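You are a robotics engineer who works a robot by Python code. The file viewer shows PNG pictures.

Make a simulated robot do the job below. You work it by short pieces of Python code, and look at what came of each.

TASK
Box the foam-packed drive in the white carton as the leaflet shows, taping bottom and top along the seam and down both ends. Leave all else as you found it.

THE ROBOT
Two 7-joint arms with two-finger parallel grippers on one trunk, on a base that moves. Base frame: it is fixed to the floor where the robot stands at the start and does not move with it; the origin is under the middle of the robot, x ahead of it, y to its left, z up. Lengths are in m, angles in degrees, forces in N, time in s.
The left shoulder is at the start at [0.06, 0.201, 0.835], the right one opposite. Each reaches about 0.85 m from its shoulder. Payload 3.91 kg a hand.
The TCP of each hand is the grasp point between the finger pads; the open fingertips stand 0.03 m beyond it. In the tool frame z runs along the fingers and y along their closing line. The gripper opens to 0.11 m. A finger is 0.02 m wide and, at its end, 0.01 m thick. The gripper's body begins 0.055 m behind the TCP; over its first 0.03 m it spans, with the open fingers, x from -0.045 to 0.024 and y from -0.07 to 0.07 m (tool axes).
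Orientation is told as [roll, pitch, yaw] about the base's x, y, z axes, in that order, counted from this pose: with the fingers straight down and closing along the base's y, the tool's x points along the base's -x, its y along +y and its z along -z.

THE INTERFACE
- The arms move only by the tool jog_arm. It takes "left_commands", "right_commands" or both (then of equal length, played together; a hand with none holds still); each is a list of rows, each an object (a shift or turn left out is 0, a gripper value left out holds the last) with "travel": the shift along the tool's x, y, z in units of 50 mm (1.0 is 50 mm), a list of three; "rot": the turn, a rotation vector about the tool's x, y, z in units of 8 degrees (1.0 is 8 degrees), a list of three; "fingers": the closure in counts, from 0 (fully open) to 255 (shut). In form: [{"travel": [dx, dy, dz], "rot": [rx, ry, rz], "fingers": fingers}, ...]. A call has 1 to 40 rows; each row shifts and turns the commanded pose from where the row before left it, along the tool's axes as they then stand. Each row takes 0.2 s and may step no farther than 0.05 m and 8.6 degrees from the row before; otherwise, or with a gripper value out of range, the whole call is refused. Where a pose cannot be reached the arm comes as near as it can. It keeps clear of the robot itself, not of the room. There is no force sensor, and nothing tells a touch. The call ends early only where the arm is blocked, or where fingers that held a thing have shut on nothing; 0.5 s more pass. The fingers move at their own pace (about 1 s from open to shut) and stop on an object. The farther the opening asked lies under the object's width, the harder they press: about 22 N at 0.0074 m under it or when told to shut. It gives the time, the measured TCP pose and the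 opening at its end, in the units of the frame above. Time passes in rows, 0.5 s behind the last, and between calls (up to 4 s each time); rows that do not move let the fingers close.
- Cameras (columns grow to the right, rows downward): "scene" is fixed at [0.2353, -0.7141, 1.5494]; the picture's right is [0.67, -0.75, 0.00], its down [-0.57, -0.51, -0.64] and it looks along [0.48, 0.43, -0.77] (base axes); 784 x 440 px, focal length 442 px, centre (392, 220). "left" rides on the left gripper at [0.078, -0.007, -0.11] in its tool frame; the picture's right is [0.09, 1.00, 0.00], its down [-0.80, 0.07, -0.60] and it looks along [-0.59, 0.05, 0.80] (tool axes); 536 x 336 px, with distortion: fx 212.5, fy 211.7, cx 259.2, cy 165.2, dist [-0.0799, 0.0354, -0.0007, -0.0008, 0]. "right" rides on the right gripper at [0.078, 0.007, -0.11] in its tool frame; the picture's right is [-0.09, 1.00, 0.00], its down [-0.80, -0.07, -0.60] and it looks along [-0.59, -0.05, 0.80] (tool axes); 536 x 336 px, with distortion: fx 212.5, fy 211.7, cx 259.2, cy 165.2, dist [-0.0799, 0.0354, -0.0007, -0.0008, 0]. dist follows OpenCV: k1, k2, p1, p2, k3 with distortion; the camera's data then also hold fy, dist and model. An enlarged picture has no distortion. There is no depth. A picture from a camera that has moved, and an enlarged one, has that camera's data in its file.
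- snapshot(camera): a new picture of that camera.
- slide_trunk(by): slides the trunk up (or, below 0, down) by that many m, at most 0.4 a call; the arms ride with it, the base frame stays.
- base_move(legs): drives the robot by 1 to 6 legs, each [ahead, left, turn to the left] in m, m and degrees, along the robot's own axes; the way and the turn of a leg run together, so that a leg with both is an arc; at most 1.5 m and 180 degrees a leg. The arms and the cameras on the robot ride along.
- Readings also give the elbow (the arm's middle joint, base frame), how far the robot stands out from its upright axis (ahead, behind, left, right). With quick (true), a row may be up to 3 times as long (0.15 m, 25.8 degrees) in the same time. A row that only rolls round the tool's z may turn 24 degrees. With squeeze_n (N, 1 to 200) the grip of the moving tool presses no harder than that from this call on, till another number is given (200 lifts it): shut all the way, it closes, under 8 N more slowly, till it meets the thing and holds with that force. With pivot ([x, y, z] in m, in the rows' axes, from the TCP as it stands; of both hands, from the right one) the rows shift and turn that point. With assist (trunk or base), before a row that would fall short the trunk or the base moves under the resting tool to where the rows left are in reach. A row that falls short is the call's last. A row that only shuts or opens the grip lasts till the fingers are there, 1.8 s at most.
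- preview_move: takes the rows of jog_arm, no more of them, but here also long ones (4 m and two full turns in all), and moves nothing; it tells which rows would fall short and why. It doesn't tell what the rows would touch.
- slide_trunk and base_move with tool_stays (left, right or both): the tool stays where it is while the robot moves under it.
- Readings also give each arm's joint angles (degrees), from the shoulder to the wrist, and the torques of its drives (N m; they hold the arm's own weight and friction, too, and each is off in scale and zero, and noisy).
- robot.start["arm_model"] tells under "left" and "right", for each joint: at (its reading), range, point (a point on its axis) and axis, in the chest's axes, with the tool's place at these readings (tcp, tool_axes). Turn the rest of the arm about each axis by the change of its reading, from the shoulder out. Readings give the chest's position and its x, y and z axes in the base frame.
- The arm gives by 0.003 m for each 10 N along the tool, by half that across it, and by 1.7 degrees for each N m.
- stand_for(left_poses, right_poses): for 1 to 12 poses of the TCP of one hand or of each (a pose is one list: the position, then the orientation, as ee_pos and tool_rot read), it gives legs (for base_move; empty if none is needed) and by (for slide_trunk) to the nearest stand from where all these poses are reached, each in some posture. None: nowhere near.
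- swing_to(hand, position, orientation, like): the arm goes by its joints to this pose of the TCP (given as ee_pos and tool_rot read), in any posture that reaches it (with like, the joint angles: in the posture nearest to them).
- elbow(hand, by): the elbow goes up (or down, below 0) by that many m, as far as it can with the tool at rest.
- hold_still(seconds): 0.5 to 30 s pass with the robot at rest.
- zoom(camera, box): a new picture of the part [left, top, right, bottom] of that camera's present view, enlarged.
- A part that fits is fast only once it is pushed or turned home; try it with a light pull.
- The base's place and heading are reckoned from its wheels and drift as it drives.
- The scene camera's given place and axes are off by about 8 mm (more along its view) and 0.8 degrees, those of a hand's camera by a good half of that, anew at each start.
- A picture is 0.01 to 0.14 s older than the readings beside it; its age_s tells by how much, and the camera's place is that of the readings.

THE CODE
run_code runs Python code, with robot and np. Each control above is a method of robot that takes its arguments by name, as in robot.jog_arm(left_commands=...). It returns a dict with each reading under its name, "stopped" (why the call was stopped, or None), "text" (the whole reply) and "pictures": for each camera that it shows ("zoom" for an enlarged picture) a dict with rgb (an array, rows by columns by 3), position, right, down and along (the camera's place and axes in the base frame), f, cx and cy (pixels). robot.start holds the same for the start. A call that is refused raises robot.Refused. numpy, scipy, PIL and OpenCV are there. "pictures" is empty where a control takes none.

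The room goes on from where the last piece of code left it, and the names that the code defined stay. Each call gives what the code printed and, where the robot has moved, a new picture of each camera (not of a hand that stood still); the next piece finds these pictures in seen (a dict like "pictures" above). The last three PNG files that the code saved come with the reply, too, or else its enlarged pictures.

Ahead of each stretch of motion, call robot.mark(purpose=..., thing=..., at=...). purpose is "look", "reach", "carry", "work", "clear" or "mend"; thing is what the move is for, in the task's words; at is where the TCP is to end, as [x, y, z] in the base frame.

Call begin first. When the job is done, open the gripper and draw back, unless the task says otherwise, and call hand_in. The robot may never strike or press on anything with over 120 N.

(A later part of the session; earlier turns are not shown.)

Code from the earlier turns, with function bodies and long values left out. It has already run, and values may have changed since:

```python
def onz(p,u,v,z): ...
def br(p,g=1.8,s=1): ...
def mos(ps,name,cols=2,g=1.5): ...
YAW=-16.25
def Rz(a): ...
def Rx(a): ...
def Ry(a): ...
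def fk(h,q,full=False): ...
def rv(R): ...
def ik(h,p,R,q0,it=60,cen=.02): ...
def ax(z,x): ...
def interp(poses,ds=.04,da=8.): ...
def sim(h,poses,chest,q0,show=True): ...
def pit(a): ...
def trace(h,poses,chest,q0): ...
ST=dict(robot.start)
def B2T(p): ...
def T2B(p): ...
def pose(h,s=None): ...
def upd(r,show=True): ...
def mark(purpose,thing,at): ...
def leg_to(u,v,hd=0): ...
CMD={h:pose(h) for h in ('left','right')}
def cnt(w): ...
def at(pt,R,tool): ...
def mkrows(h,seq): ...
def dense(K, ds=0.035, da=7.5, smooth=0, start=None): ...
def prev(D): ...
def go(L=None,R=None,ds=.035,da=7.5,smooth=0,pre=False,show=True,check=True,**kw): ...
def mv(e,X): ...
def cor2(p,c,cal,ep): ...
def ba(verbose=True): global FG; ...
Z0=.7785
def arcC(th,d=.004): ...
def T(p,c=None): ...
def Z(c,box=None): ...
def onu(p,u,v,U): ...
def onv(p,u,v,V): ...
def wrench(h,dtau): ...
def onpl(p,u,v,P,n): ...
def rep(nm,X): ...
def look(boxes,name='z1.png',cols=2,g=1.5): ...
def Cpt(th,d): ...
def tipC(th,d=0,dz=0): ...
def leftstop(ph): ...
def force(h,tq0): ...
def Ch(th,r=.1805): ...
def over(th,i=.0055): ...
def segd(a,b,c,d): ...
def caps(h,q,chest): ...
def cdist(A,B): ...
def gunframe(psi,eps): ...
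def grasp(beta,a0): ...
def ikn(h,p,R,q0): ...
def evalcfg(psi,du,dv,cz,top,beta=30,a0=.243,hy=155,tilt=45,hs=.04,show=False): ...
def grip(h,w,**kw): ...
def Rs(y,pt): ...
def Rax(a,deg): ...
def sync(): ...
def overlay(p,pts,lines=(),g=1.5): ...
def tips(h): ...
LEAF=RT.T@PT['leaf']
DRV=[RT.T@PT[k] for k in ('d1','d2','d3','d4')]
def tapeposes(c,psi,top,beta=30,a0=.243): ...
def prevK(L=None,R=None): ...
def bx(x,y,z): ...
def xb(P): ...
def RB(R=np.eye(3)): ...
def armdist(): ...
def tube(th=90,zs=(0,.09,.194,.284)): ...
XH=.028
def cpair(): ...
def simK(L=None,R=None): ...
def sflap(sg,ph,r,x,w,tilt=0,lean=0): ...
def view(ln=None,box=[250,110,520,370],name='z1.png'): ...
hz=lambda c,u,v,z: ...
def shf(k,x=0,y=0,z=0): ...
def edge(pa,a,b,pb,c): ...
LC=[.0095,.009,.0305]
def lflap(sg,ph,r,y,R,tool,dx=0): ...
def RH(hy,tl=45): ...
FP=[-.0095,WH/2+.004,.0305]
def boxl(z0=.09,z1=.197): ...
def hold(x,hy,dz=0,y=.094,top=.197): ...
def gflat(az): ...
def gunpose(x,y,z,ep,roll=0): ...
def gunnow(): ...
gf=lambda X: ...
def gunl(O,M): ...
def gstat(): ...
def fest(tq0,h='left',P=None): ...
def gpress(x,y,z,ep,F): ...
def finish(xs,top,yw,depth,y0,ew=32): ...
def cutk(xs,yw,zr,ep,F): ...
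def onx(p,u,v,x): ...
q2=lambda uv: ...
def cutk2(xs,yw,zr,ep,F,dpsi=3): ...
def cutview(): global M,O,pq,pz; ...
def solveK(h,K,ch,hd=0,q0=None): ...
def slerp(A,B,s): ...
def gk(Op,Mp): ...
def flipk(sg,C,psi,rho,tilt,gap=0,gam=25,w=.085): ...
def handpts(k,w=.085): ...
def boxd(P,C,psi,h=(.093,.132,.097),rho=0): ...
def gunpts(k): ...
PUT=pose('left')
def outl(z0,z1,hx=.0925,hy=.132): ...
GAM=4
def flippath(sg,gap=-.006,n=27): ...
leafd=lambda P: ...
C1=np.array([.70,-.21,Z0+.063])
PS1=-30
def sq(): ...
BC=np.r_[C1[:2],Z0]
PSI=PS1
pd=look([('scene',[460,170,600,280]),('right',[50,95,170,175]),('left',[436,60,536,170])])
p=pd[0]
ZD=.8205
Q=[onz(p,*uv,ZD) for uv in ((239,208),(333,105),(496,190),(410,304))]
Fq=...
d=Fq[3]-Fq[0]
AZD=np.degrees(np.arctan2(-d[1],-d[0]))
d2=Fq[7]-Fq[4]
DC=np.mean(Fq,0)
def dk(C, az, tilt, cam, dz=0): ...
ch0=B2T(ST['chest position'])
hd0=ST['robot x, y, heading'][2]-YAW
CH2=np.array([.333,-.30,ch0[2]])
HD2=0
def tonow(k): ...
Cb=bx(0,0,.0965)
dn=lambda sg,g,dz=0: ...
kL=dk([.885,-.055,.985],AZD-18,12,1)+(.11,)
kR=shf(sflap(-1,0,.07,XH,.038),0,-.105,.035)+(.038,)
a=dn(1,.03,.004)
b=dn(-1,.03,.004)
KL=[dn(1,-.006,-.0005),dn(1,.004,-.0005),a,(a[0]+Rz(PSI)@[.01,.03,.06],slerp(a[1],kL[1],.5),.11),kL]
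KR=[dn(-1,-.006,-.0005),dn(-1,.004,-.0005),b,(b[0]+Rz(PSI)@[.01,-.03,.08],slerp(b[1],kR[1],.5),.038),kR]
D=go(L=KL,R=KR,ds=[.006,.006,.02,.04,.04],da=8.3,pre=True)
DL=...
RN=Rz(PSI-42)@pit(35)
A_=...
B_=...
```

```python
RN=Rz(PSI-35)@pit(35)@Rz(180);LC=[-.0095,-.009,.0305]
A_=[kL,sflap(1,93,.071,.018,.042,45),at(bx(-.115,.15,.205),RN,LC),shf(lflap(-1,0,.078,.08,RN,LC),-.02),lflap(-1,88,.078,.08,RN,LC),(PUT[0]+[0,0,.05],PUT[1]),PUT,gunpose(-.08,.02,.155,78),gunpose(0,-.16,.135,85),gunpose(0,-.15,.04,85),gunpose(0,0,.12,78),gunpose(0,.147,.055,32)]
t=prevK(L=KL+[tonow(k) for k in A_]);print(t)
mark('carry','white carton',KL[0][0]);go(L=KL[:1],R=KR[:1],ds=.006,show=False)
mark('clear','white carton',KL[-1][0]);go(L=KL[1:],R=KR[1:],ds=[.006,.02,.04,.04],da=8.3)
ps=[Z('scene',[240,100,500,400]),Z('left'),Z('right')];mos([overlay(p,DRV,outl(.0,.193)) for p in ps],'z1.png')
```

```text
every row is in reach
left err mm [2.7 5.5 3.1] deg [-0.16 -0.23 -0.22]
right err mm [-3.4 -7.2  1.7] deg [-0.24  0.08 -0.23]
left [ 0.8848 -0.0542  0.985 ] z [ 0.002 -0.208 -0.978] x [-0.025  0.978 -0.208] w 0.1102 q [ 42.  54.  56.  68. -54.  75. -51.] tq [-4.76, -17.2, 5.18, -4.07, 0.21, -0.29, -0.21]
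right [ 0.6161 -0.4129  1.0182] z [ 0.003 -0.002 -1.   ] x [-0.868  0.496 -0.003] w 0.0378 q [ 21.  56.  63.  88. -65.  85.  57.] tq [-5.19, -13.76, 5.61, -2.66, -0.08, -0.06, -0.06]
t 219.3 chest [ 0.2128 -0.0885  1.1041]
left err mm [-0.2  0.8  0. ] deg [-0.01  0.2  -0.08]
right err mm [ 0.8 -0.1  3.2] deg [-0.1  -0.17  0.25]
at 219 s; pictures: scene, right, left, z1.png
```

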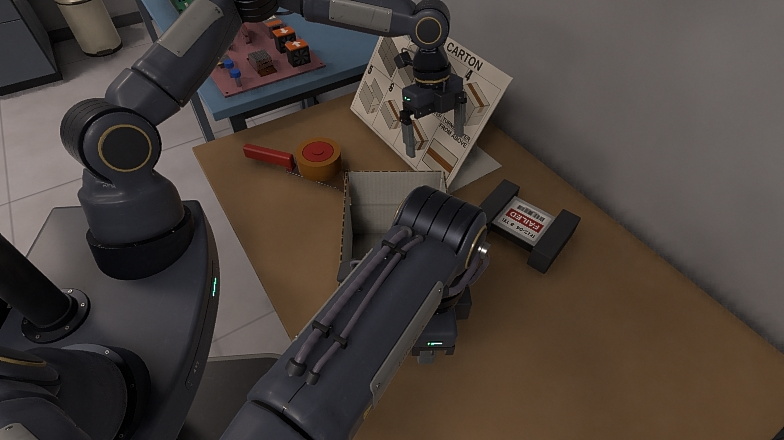

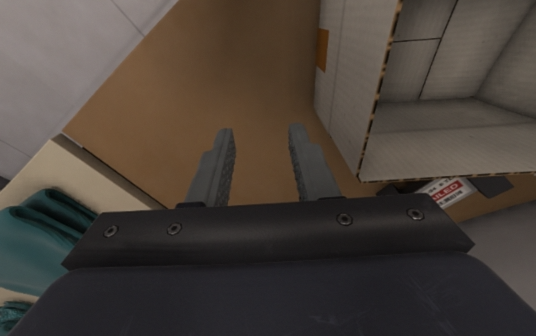

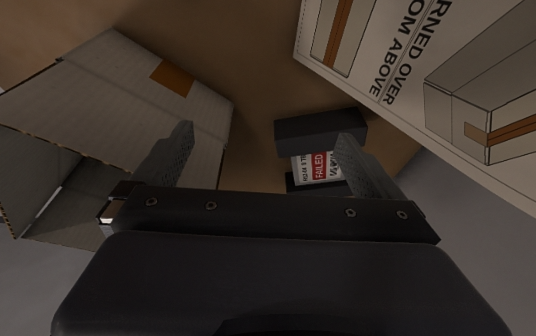

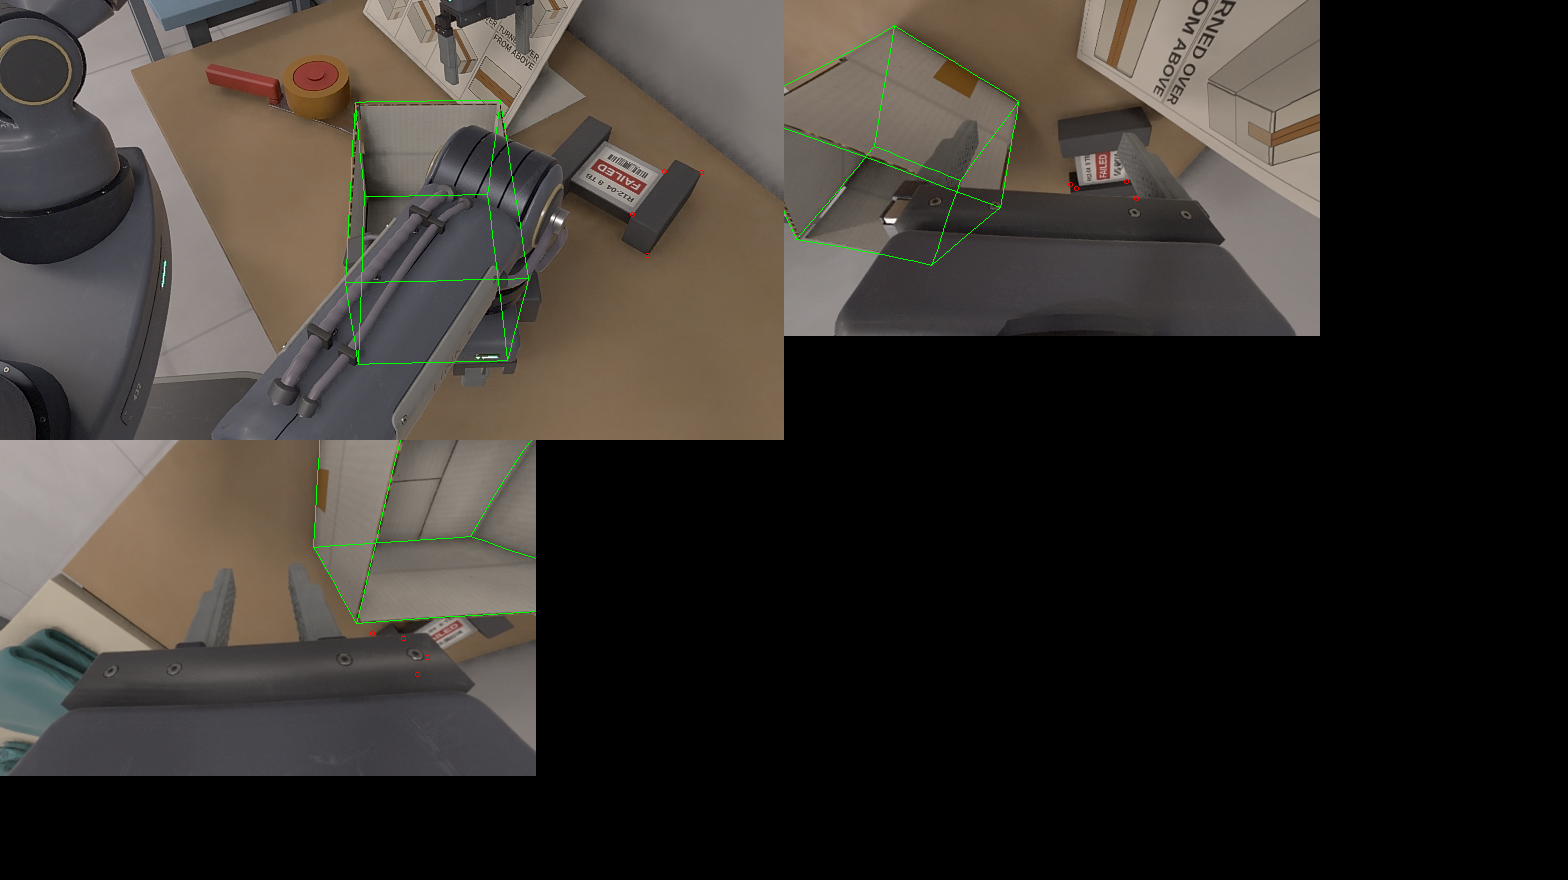

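```python
print(onz(ps[2],62,137,Z0))
mark('reach','foam-packed drive',DC+[0,0,.012])
r=robot.base_move(legs=[leg_to(CH2[0],CH2[1],HD2)],tool_stays='both');upd(r);sync();print(ST['robot x, y, heading'],r['text'][:300])
def drl(C,az,Rm=None):
    Rm=Rz(az-90) if Rm is None else Rm;ln=[]
    for hx,y0,y1,hz_ in ((.0508,-.0515,.0515,.013),(.068,.0515,.0925,.028),(.068,-.0925,-.0515,.028)):
        c=[(-hx,y0),(hx,y0),(hx,y1),(-hx,y1)];W=lambda p,z:C+Rm@[p[0],p[1],z]
        ln+=[(W(c[i],z),W(c[(i+1)%4],z)) for i in range(4) for z in (-hz_,hz_)]
    return ln
ps=[Z('scene',[300,60,620,400]),Z('left'),Z('right')];mos([overlay(p,tips('left')+[LEAF],outl(.0,.193)+drl(DC,AZD)) for p in ps],'z1.png')
```

```text
[ 0.4965 -0.7812  0.7785]
left [ 0.8853 -0.0599  0.9847] z [ 0.003 -0.213 -0.977] x [-0.013  0.977 -0.213] w 0.1102 q [ 38.  55.  60.  78. -55.  76. -63.] tq [-5.71, -16.31, 5.18, -3.66, 0.27, -0.17, -0.18]
right [ 0.613  -0.4143  1.0154] z [ 0.001 -0.002 -1.   ] x [-0.864  0.504 -0.002] w 0.0378 q [ 34.  32.  76. 132. -50.  68. 105.] tq [-3.13, -7.76, 3.05, -4.38, 0.04, 0.03, -0.04]
t 224.9 chest [ 0.3308 -0.2964  1.1039]
[0.2337, -0.3763, -16.9] t: 224.9
left_ee_pos: [0.8332, -0.3052, 0.9847]
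left_tool_rot: [0.0, -12.3, -105.5]
left_gripper_width: 0.1102
left_joint angles: [38.2, 55.0, 59.6, 78.1, -54.9, 76.3, -63.2]
left_joint torques: [-5.71, -16.31, 5.18, -3.66, 0.27, -0.17, -0.18]
left_elbow: [0.62, -0.0456, 1.2252]
right_ee_pos: [0.472
at 225 s; pictures: scene, right, left, z1.png
```

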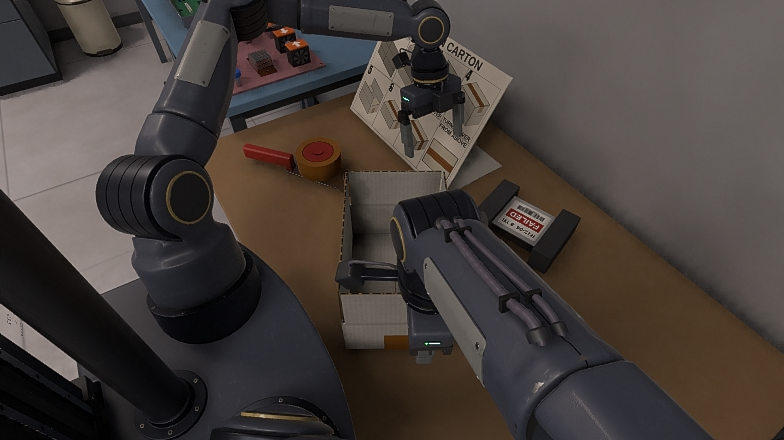

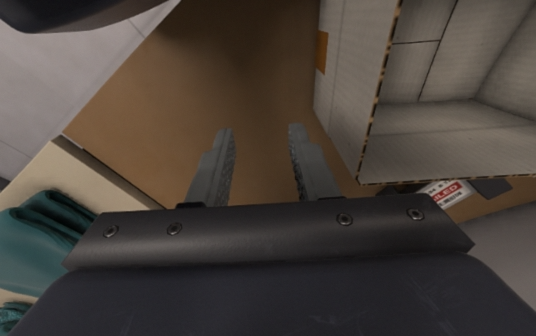

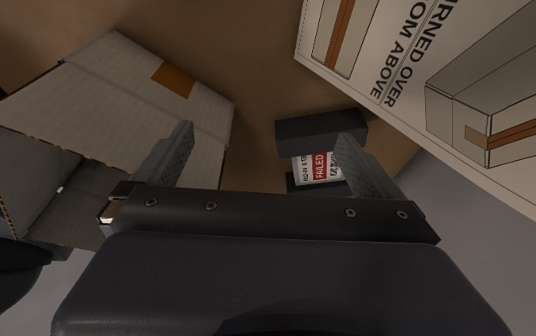

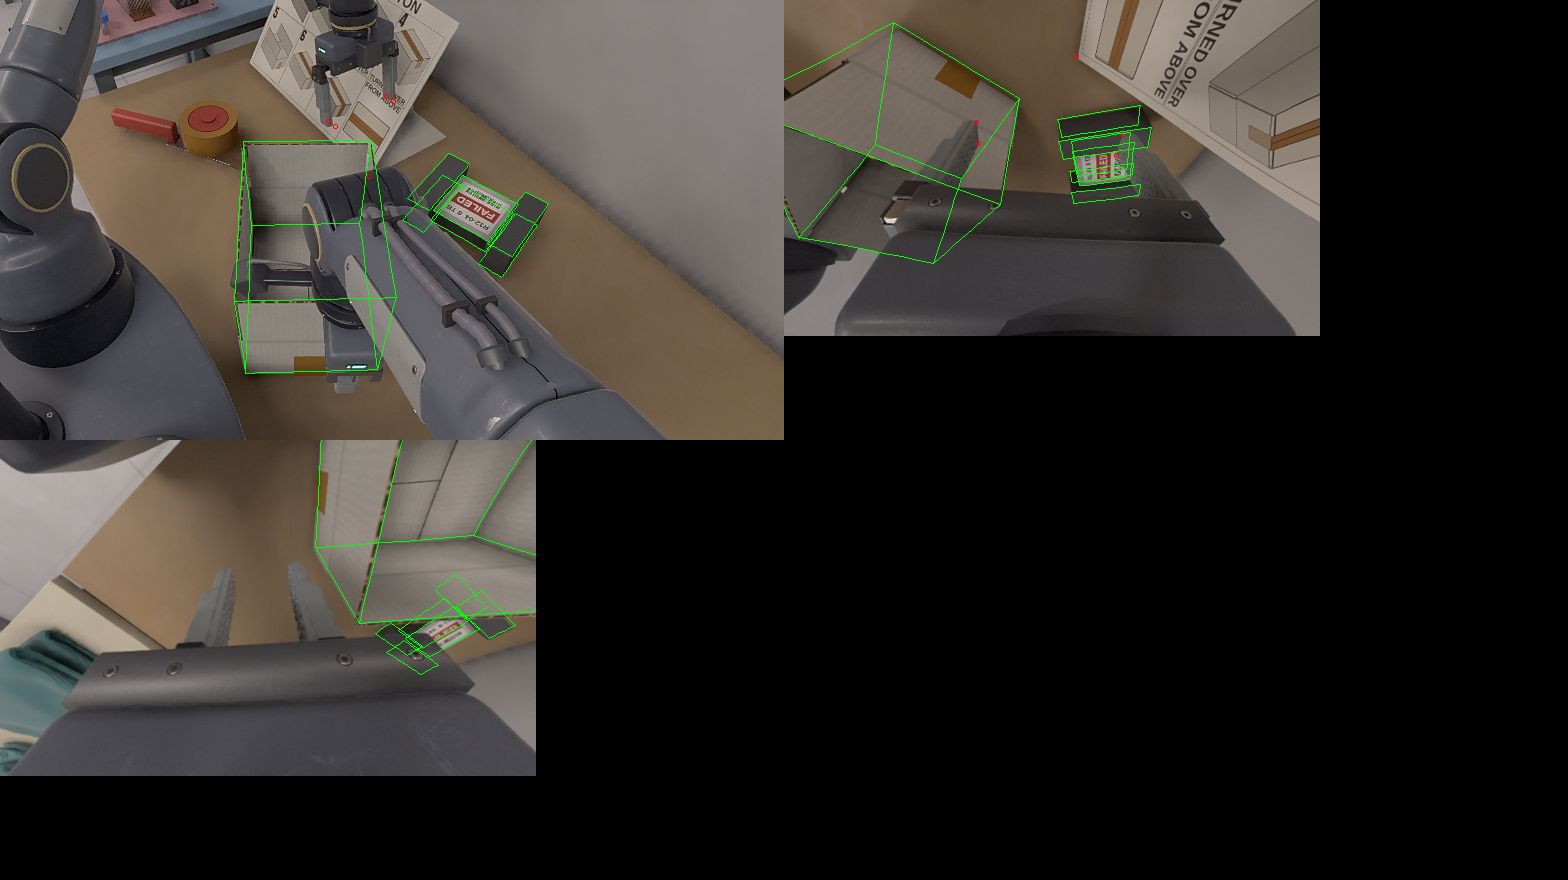

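```python
K=[dk([.965,-.17,.955],AZD-6,8,1),dk(DC+[-.003,.008,0],AZD,6,1,.095),dk(DC,AZD,6,1,.062)]
D=go(L=K,smooth=1,pre=True);print(min(boxd(handpts(k,.11),Cb,PSI) for k in D['left']),min(leafd(handpts(k,.11)) for k in D['left']))
print(solveK('left',K+[dk(DC,AZD,6,1,.012)],B2T(ST['chest position']),-.65))
mark('reach','foam-packed drive',DC+[0,0,.012]);go(L=K,smooth=1,ds=[.04,.035,.02])
ps=[Z('scene',[440,120,620,290]),Z('left'),Z('left',[160,80,380,220])];mos([overlay(p,tips('left')+[LEAF],drl(DC,AZD)) for p in ps]+[br(ps[2],2)],'z1.png');print(B2T(ST['left_elbow']))
```

```text
8 rows / 1 : every row is in reach
0.01444354717096089 0.033390236298117014
[([15, 68, 50, 57, -60, 77, -46], np.float64(0.0), [0.7, 0.02, 1.2]), ([3, 81, 45, 37, -62, 78, -43], np.float64(0.0), [0.73, -0.06, 1.15]), ([2, 85, 44, 34, -62, 75, -44], np.float64(0.0), [0.73, -0.08, 1.13]), ([3, 90, 43, 31, -62, 72, -45], np.float64(0.0), [0.73, -0.08, 1.1])]
left [ 1.0074 -0.2383  0.868 ] z [ 0.032 -0.096 -0.995] x [-0.331  0.938 -0.101] w 0.1102 q [  3.  85.  45.  35. -63.  75. -44.] tq [-7.15, -19.53, 2.9, -3.52, 0.17, -0.19, -0.18]
right [ 0.6132 -0.4155  1.0166] z [ 0.002 -0.001 -1.   ] x [-0.864  0.504 -0.002] w 0.0378 q [ 34.  32.  76. 132. -50.  68. 105.] tq [-2.99, -7.92, 3.12, -3.83, 0.05, -0.01, -0.02]
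t 227.7 chest [ 0.3318 -0.2972  1.1055]
left err mm [-0.5  0.7 -1. ] deg [ 0.16  0.16 -0.05]
[ 0.7267 -0.0744  1.1316]
at 228 s; pictures: scene, left, z1.png
```

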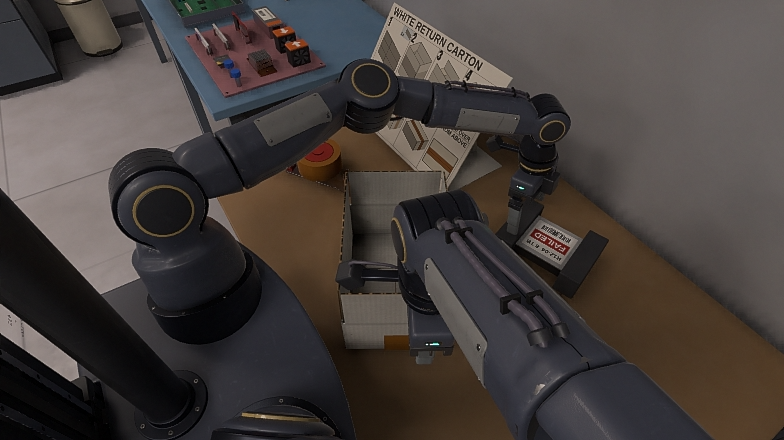

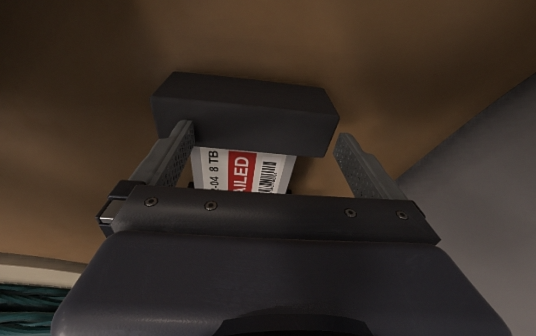

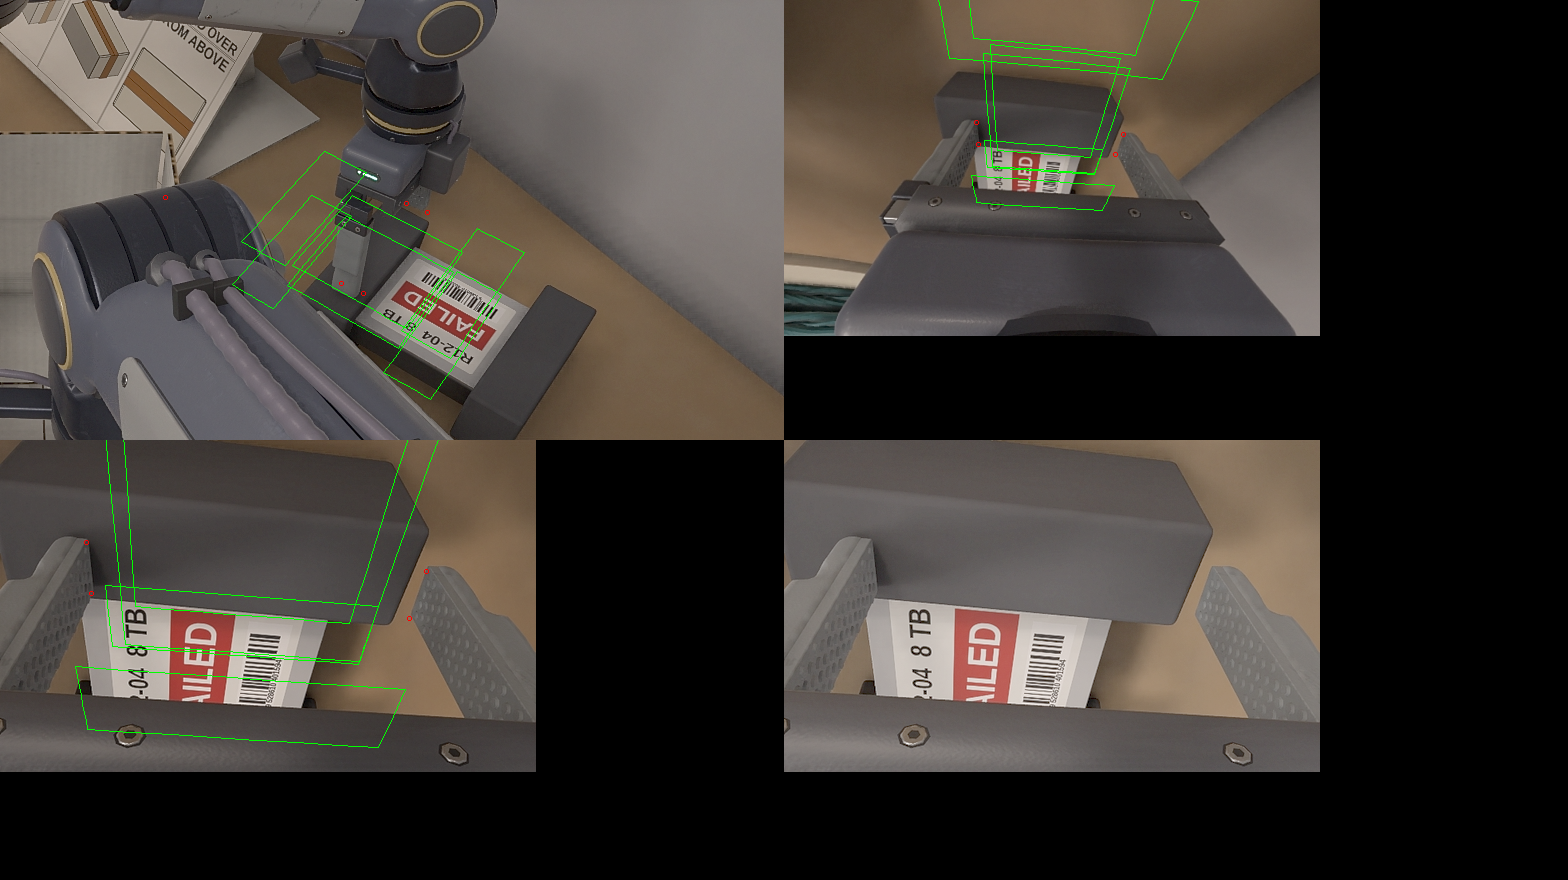

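```python
pd=look([('scene',[480,180,630,310]),('left',[140,50,360,210]),('scene',None)]);print(tips('left'))
```

```text
[array([ 0.9587, -0.2689,  0.8377]), array([ 1.0645, -0.2316,  0.8375]), array([ 0.9524, -0.2511,  0.8358]), array([ 1.0582, -0.2137,  0.8356])]
at 228 s; pictures: z1.png
```

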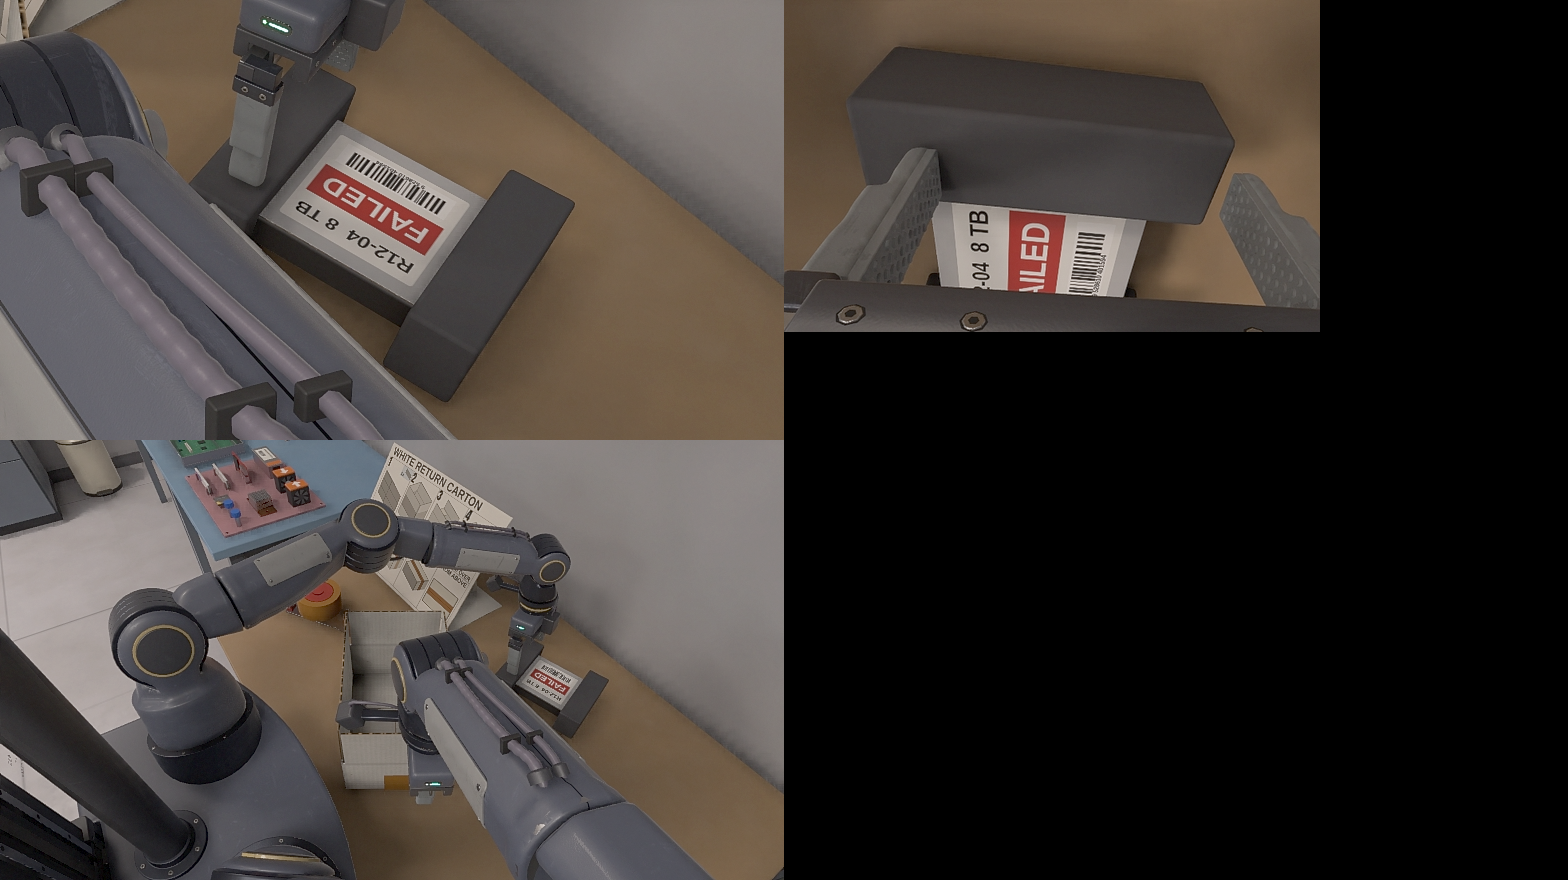

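```python
p=pd[0]
def fit2(P,Mo):
    P=np.array(P)[:,:2];Mo=np.array(Mo);a=P-P.mean(0);b=Mo-Mo.mean(0);th=np.degrees(np.arctan2((b[:,0]*a[:,1]-b[:,1]*a[:,0]).sum(),(a*b).sum()))
    c=P.mean(0)-Rz(th)[:2,:2]@Mo.mean(0);return c,th+90,((P-c)@Rz(th)[:2,:2]-Mo).round(4)
Q=[onz(p,*uv,ZD) for uv in ((258,217),(338,120),(491,194),(415,303))]+[onz(p,*uv,Z0) for uv in ((382,366),(447,403))]+[onz(p,*uv,Z0+.057) for uv in ((356,88),(512,168),(577,202))]
cS,aS,e=fit2(Q,[(-.05,.0515),(.05,.0515),(.05,-.049),(-.05,-.049),(-.068,-.0515),(-.068,-.0925),(.068,.0515),(.068,-.0515),(.068,-.0925)]);print(cS,aS,e.T)
p=pd[1];Q=[onz(p,*uv,Z0) for uv in ((111,45),(420,82))]+[onz(p,*uv,Z0+.056) for uv in ((62,99),(453,144),(423,224),(80,186))]
cL_,aL,e=fit2(Q,[(-.068,.0925),(.068,.0925),(-.068,.0925),(.068,.0925),(.068,.0515),(-.068,.0515)]);print(cL_,aL,e.T)
E=[onz(p,*uv,ZD) for uv in ((149,225),(157,283),(363,221),(341,295))];print([(Rz(90-aL)@(x-np.r_[cL_,0])).round(4) for x in E])
DC=np.r_[cL_,Z0+.0285];AZD=aL
for tl in (10,14,18):
    K=[dk(DC+Rz(AZD)@[.035,0,0],AZD,(tl+6)/2,1,.074),dk(DC,AZD,tl,1,.06),dk(DC,AZD,tl,1,.012),dk(DC+[-.005,.005,0],AZD,tl,1,.06),dk(DC+[-.05,.01,0],AZD-12,tl,1,.21),dk(bx(0,-.02,.26),PSI+90,tl,1),dk(bx(0,-.02,.047),PSI+90,tl,1)]
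    print(tl,prevK(L=K)[:200],[o[0][3] for o in solveK('left',K,B2T(ST['chest position']),-.65)],np.array([xb(x) for x in handpts(K[-1],.11)])[16:24,1:].max(0))
```

```text
[ 1.0128 -0.3098] 108.98148325640744 [[-0.0023 -0.0004  0.005   0.0004 -0.0014 -0.0003 -0.0008 -0.0001 -0.0003]
 [ 0.0005 -0.0007 -0.0007  0.0002  0.0007  0.0012 -0.     -0.0007 -0.0005]]
[ 1.0133 -0.3099] 107.72887064568422 [[-0.0019  0.0012 -0.0008  0.0008  0.0027 -0.002 ]
 [-0.0019 -0.0009 -0.0014 -0.0011  0.0018  0.0034]]
[array([-0.0494,  0.0252,  0.8205]), array([-0.0491, -0.0158,  0.8205]), array([0.0497, 0.0405, 0.8205]), array([ 0.0504, -0.0125,  0.8205])]
10 every row is in reach [35, 23, 19, 28, 44, 114, 117] [0.1077 0.1745]
14 every row is in reach [37, 29, 26, 33, 47, 113, 116] [0.1158 0.1683]
18 every row is in reach [39, 34, 30, 37, 49, 113, 115] [0.1231 0.1616]
at 228 s; pictures: scene
```

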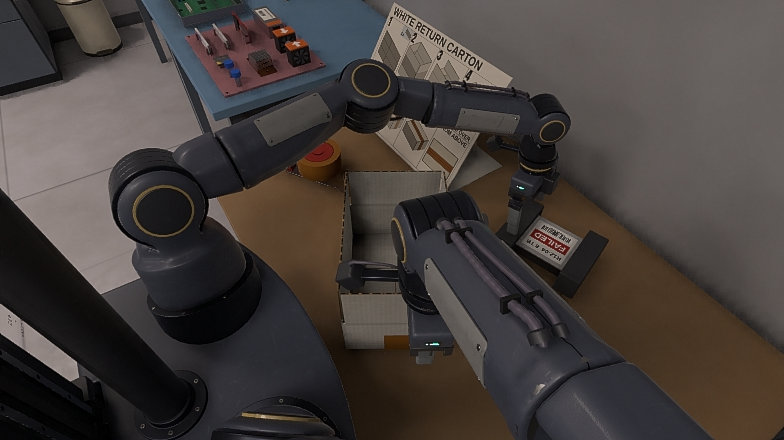

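```python
AZD=108.3;TD=10;k=CMD['left']
K=[(k[0]+[0,-.006,.011],k[1]),dk(DC+Rz(AZD)@[.03,-.007,0],AZD,8,1,.074),dk(DC,AZD,TD,1,.058)]
mark('reach','foam-packed drive',DC+[0,0,.012]);go(L=K,ds=.03)
ps=[Z('scene',[480,180,630,310]),Z('left',[140,30,380,210])];mos([overlay(p,tips('left'),drl(DC,AZD)) for p in ps]+[br(ps[1],2)],'z1.png')
print([(Rz(90-AZD)@(t-DC)).round(4) for t in tips('left')])
```

```text
left [ 1.013  -0.3087  0.8654] z [ 0.051 -0.161 -0.986] x [-0.309  0.936 -0.168] w 0.1102 q [ -6.  90.  46.  24. -60.  75. -46.] tq [-6.88, -20.56, 1.99, -3.62, 0.1, -0.22, -0.18]
right [ 0.6132 -0.4158  1.0166] z [ 0.002 -0.001 -1.   ] x [-0.864  0.504 -0.002] w 0.0378 q [ 34.  32.  76. 132. -50.  68. 105.] tq [-2.95, -8.21, 3.31, -3.89, -0.01, -0.04, 0.0]
t 229.2 chest [ 0.3319 -0.2975  1.1055]
left err mm [-0.2  1.3  0.4] deg [ 0.25  0.19 -0.07]
[array([-0.056 , -0.0134,  0.029 ]), array([ 0.0562, -0.0135,  0.0289]), array([-0.056 ,  0.0054,  0.0258]), array([0.0562, 0.0052, 0.0257])]
at 229 s; pictures: scene, left, z1.png
```

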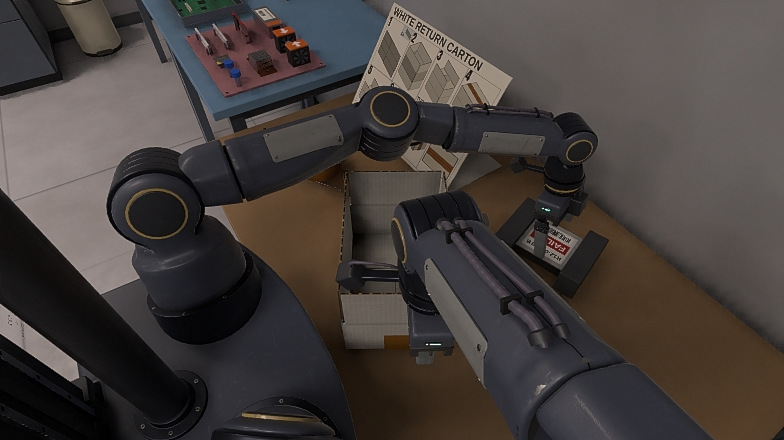

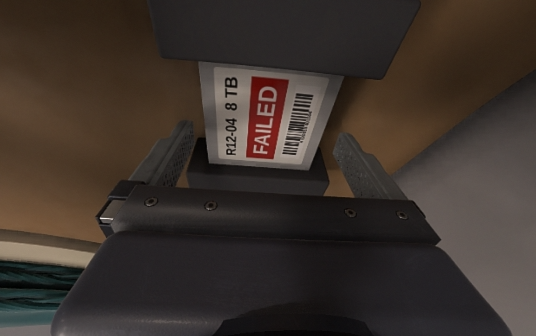

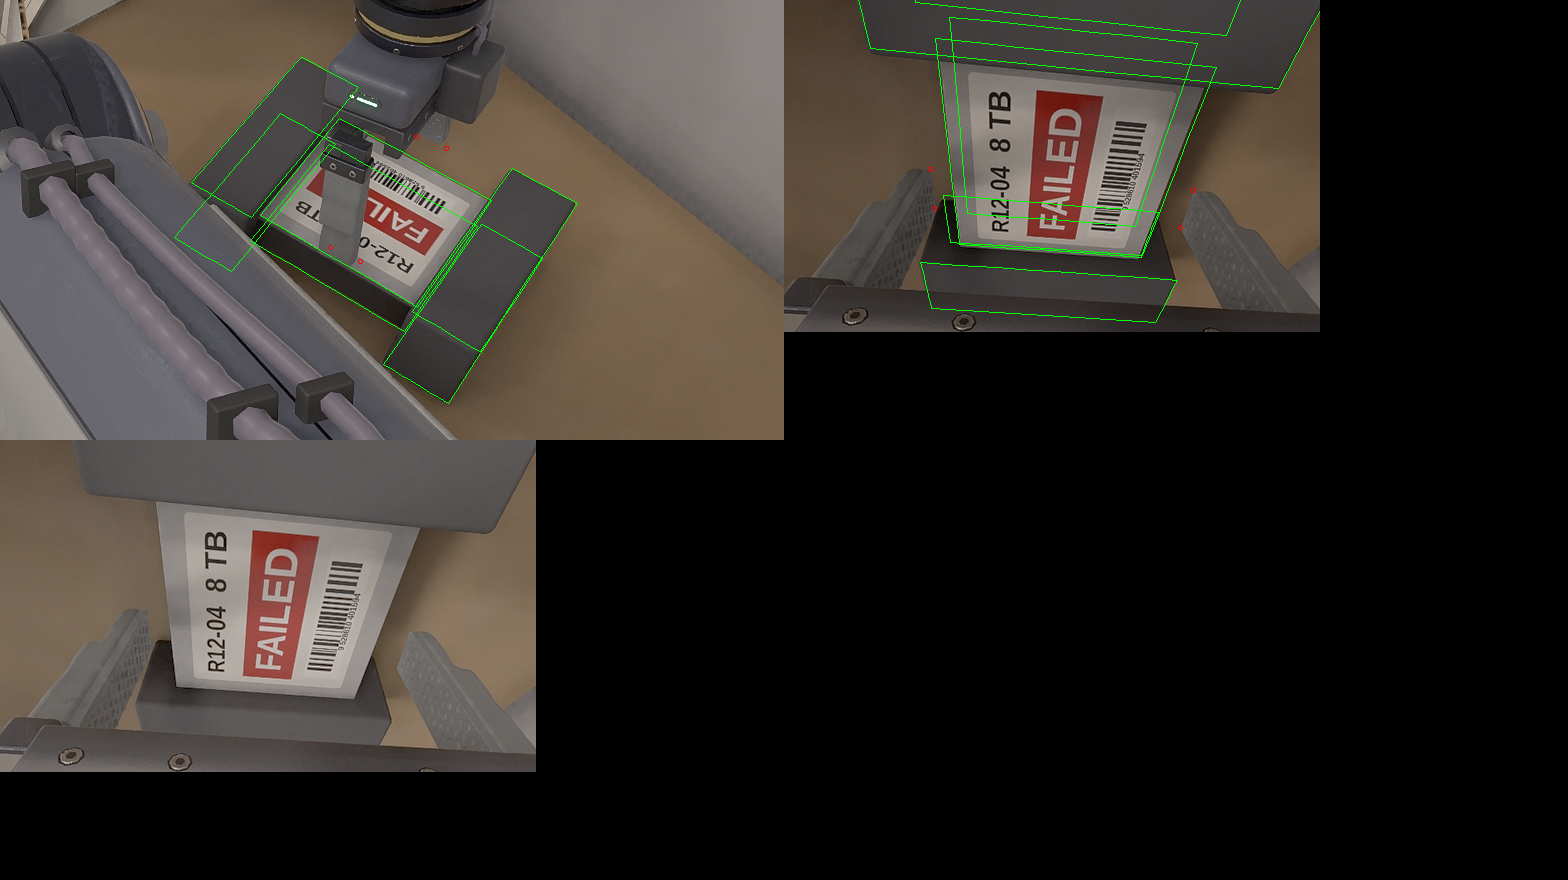

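```python
DZ=.011
go(L=[dk(DC,AZD,TD,1,DZ)],ds=.017,show=False);tqD=np.array(ST['left_joint torques'])
assert abs(pose('left')[0][2]-CMD['left'][0][2])<.004
grip('left',0,squeeze_n=200);assert .095<ST['left_gripper_width']<.106
pg,Rg=pose('left');dC=Rg.T@(DC-pg);dR=Rg.T@Rz(AZD-90)
def drnow(): p,R=pose('left');return p+R@dC,R@dR
mark('carry','foam-packed drive',bx(0,-.02,.046));go(L=[dk(DC+[-.003,.002,0],AZD,TD,1,.03),dk(DC+[-.01,.005,0],AZD-2,TD,1,.08)],ds=[.012,.025])
C_,R_=drnow();ps=[Z('scene',[460,130,650,310]),Z('left'),Z('right')];mos([overlay(p,[],drl(C_,0,R_)+outl(0,.193)) for p in ps],'z1.png');print(fest(tqD,P=C_))
```

```text
left err mm [-0.4  1.2 -1.1] deg [ 0.19  0.06 -0.05]
left width 0.1014
left [ 1.0029 -0.3031  0.8855] z [ 0.044 -0.165 -0.985] x [-0.282  0.944 -0.17 ] w 0.1013 q [ -3.  86.  47.  32. -61.  75. -43.] tq [-8.59, -23.22, 4.35, -4.8, 0.36, -0.36, -0.21]
right [ 0.6134 -0.4157  1.0166] z [ 0.  0. -1.] x [-0.864  0.504  0.   ] w 0.0378 q [ 34.  32.  76. 132. -50.  68. 105.] tq [-3.0, -7.96, 3.26, -3.92, 0.06, 0.01, -0.01]
t 233.4 chest [ 0.3321 -0.297   1.1065]
left err mm [-0.4  1.8 -1.5] deg [0.11 0.34 0.3 ]
[-0.0722  0.2246 -6.3   ]
at 233 s; pictures: scene, left, z1.png
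```

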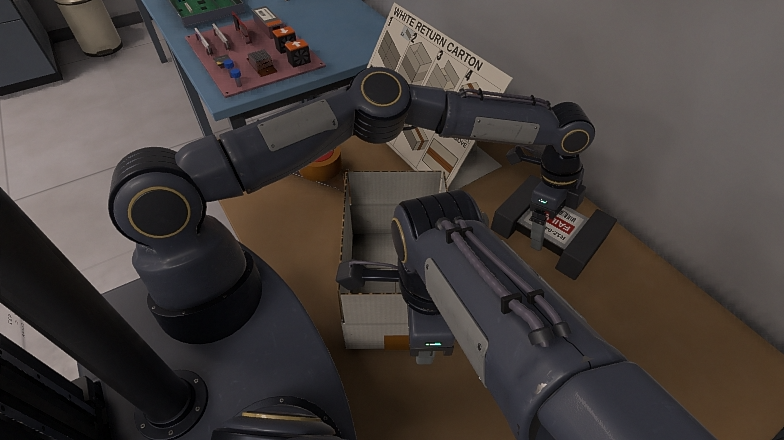

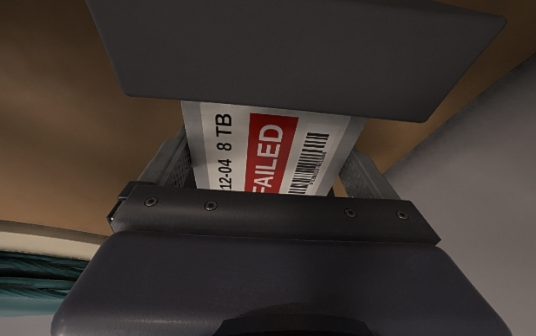

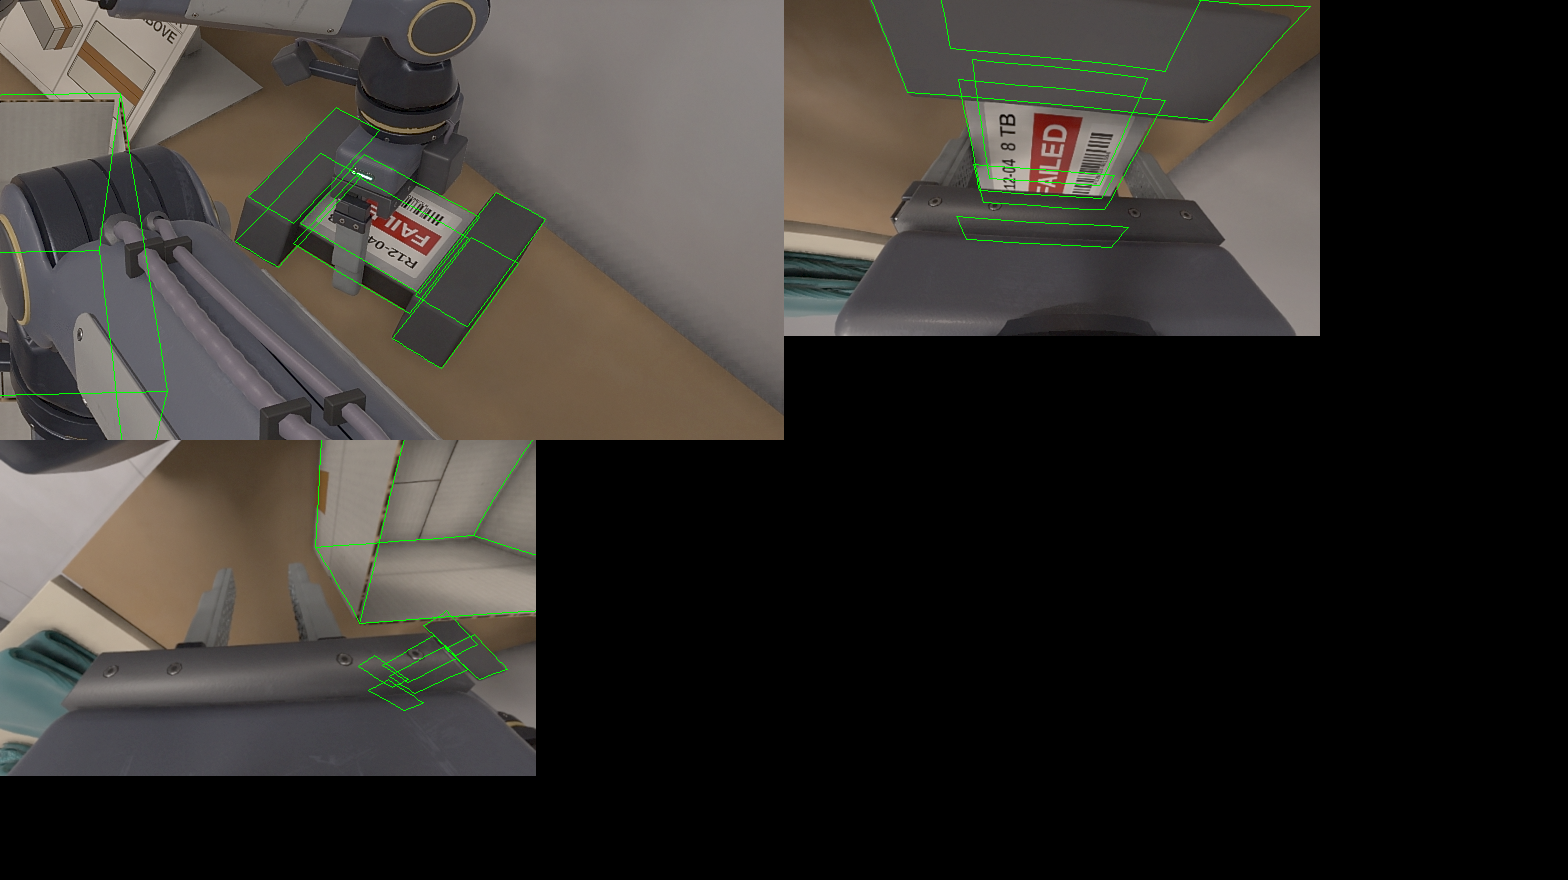

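```python
K=[dk([.965,-.295,Z0+.2],AZD-12,TD,1),dk([.89,-.275,Z0+.265],AZD-25,TD,1),dk(bx(.025,-.017,.268),PSI+93,TD,1),dk(bx(0,-.019,.25),PSI+90,TD,1)]
D=go(L=K,smooth=1,pre=True)
def drpts(k): return np.array([a for a,b in drl(k[0]+k[1]@dC,0,k[1]@dR)])
print(np.round([boxd(drpts(k),Cb,PSI) for k in D['left']],3));simK(L=K+[dk(bx(0,-.019,.046),PSI+90,TD,1)])
go(L=K,smooth=1)
C_,R_=drnow();ps=[Z('scene',[290,110,520,360]),Z('left'),Z('right')];mos([overlay(p,[],drl(C_,0,R_)+outl(0,.193)) for p in ps],'z1.png')
```

```text
13 rows / 1 : every row is in reach
[0.092 0.081 0.067 0.048 0.029 0.028 0.033 0.034 0.034 0.035 0.035 0.031 0.018]
dist [0.19  0.201 0.208 0.19  0.174 0.147 0.126 0.102 0.082 0.08  0.083 0.095 0.101 0.104 0.115] {'left': array([ 24.,  67.,  43., 117., -82.,  51., -42.]), 'right': array([ 34.,  32.,  76., 132., -50.,  68., 105.])}
left [ 0.6911 -0.2277  1.0294] z [-0.093 -0.153 -0.984] x [ 0.488  0.854 -0.179] w 0.1013 q [ 29.  46.  72. 114. -51.  73. -52.] tq [-5.1, -11.57, 6.06, -6.11, 0.34, -0.38, -0.17]
right [ 0.6133 -0.4152  1.0166] z [ 0.002 -0.001 -1.   ] x [-0.864  0.504 -0.002] w 0.0378 q [ 34.  32.  76. 132. -50.  68. 105.] tq [-3.25, -8.2, 3.16, -4.02, 0.04, 0.03, -0.03]
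t 237.1 chest [ 0.3309 -0.2962  1.1052]
left err mm [ 0.6 -1.2  0.9] deg [-0.11  0.41  0.2 ]
at 237 s; pictures: scene, left, z1.png
```

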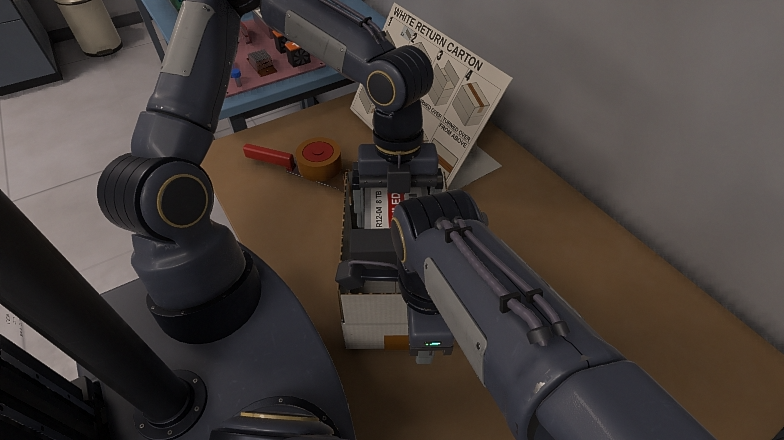

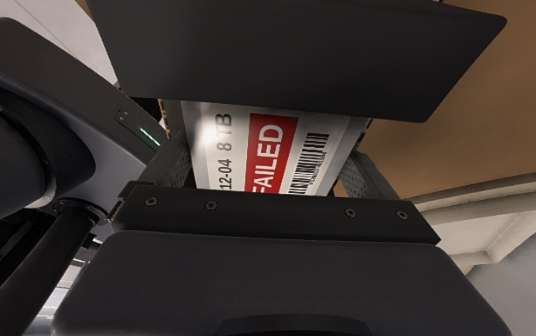

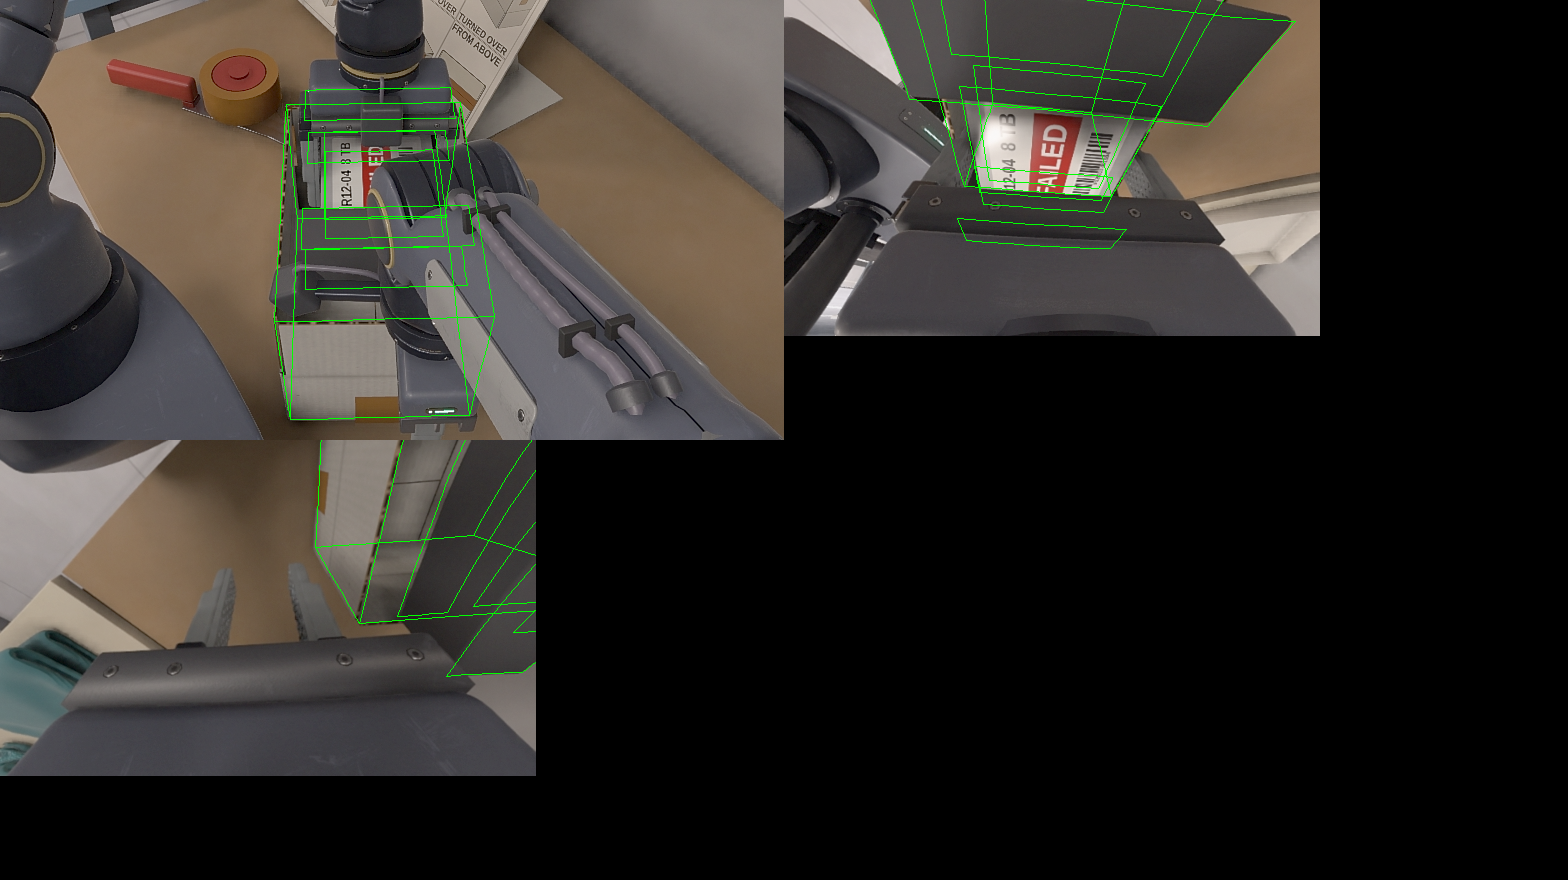

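```python
K=[dk(bx(0,-.017,.2),PSI+90,TD,1),dk(bx(0,-.019,.075),PSI+90,TD,1),dk(bx(0,-.019,.056),PSI+90,TD,1),dk(bx(0,-.019,.0455),PSI+90,TD,1)]
go(L=K,ds=[.026,.032,.02,.006])
C_,R_=drnow();ps=[Z('scene',[290,110,520,360]),Z('left'),Z('right')];mos([overlay(p,[],drl(C_,0,R_)+outl(0,.193)) for p in ps],'z1.png')
```

```text
left [ 0.6915 -0.2252  0.8241] z [-0.09  -0.148 -0.985] x [ 0.487  0.856 -0.174] w 0.1014 q [ 26.  68.  45. 117. -82.  53. -41.] tq [-5.11, -11.16, 4.68, -0.33, 0.17, -0.47, -0.03]
right [ 0.6131 -0.4152  1.0167] z [ 0.002 -0.001 -1.   ] x [-0.864  0.504 -0.002] w 0.0378 q [ 34.  32.  76. 132. -50.  68. 105.] tq [-3.36, -7.64, 3.06, -4.02, -0.06, -0.05, -0.01]
t 239.2 chest [ 0.3308 -0.2962  1.1047]
left err mm [1.  1.3 0.1] deg [0.15 0.26 0.3 ]
at 239 s; pictures: scene, left, z1.png
```

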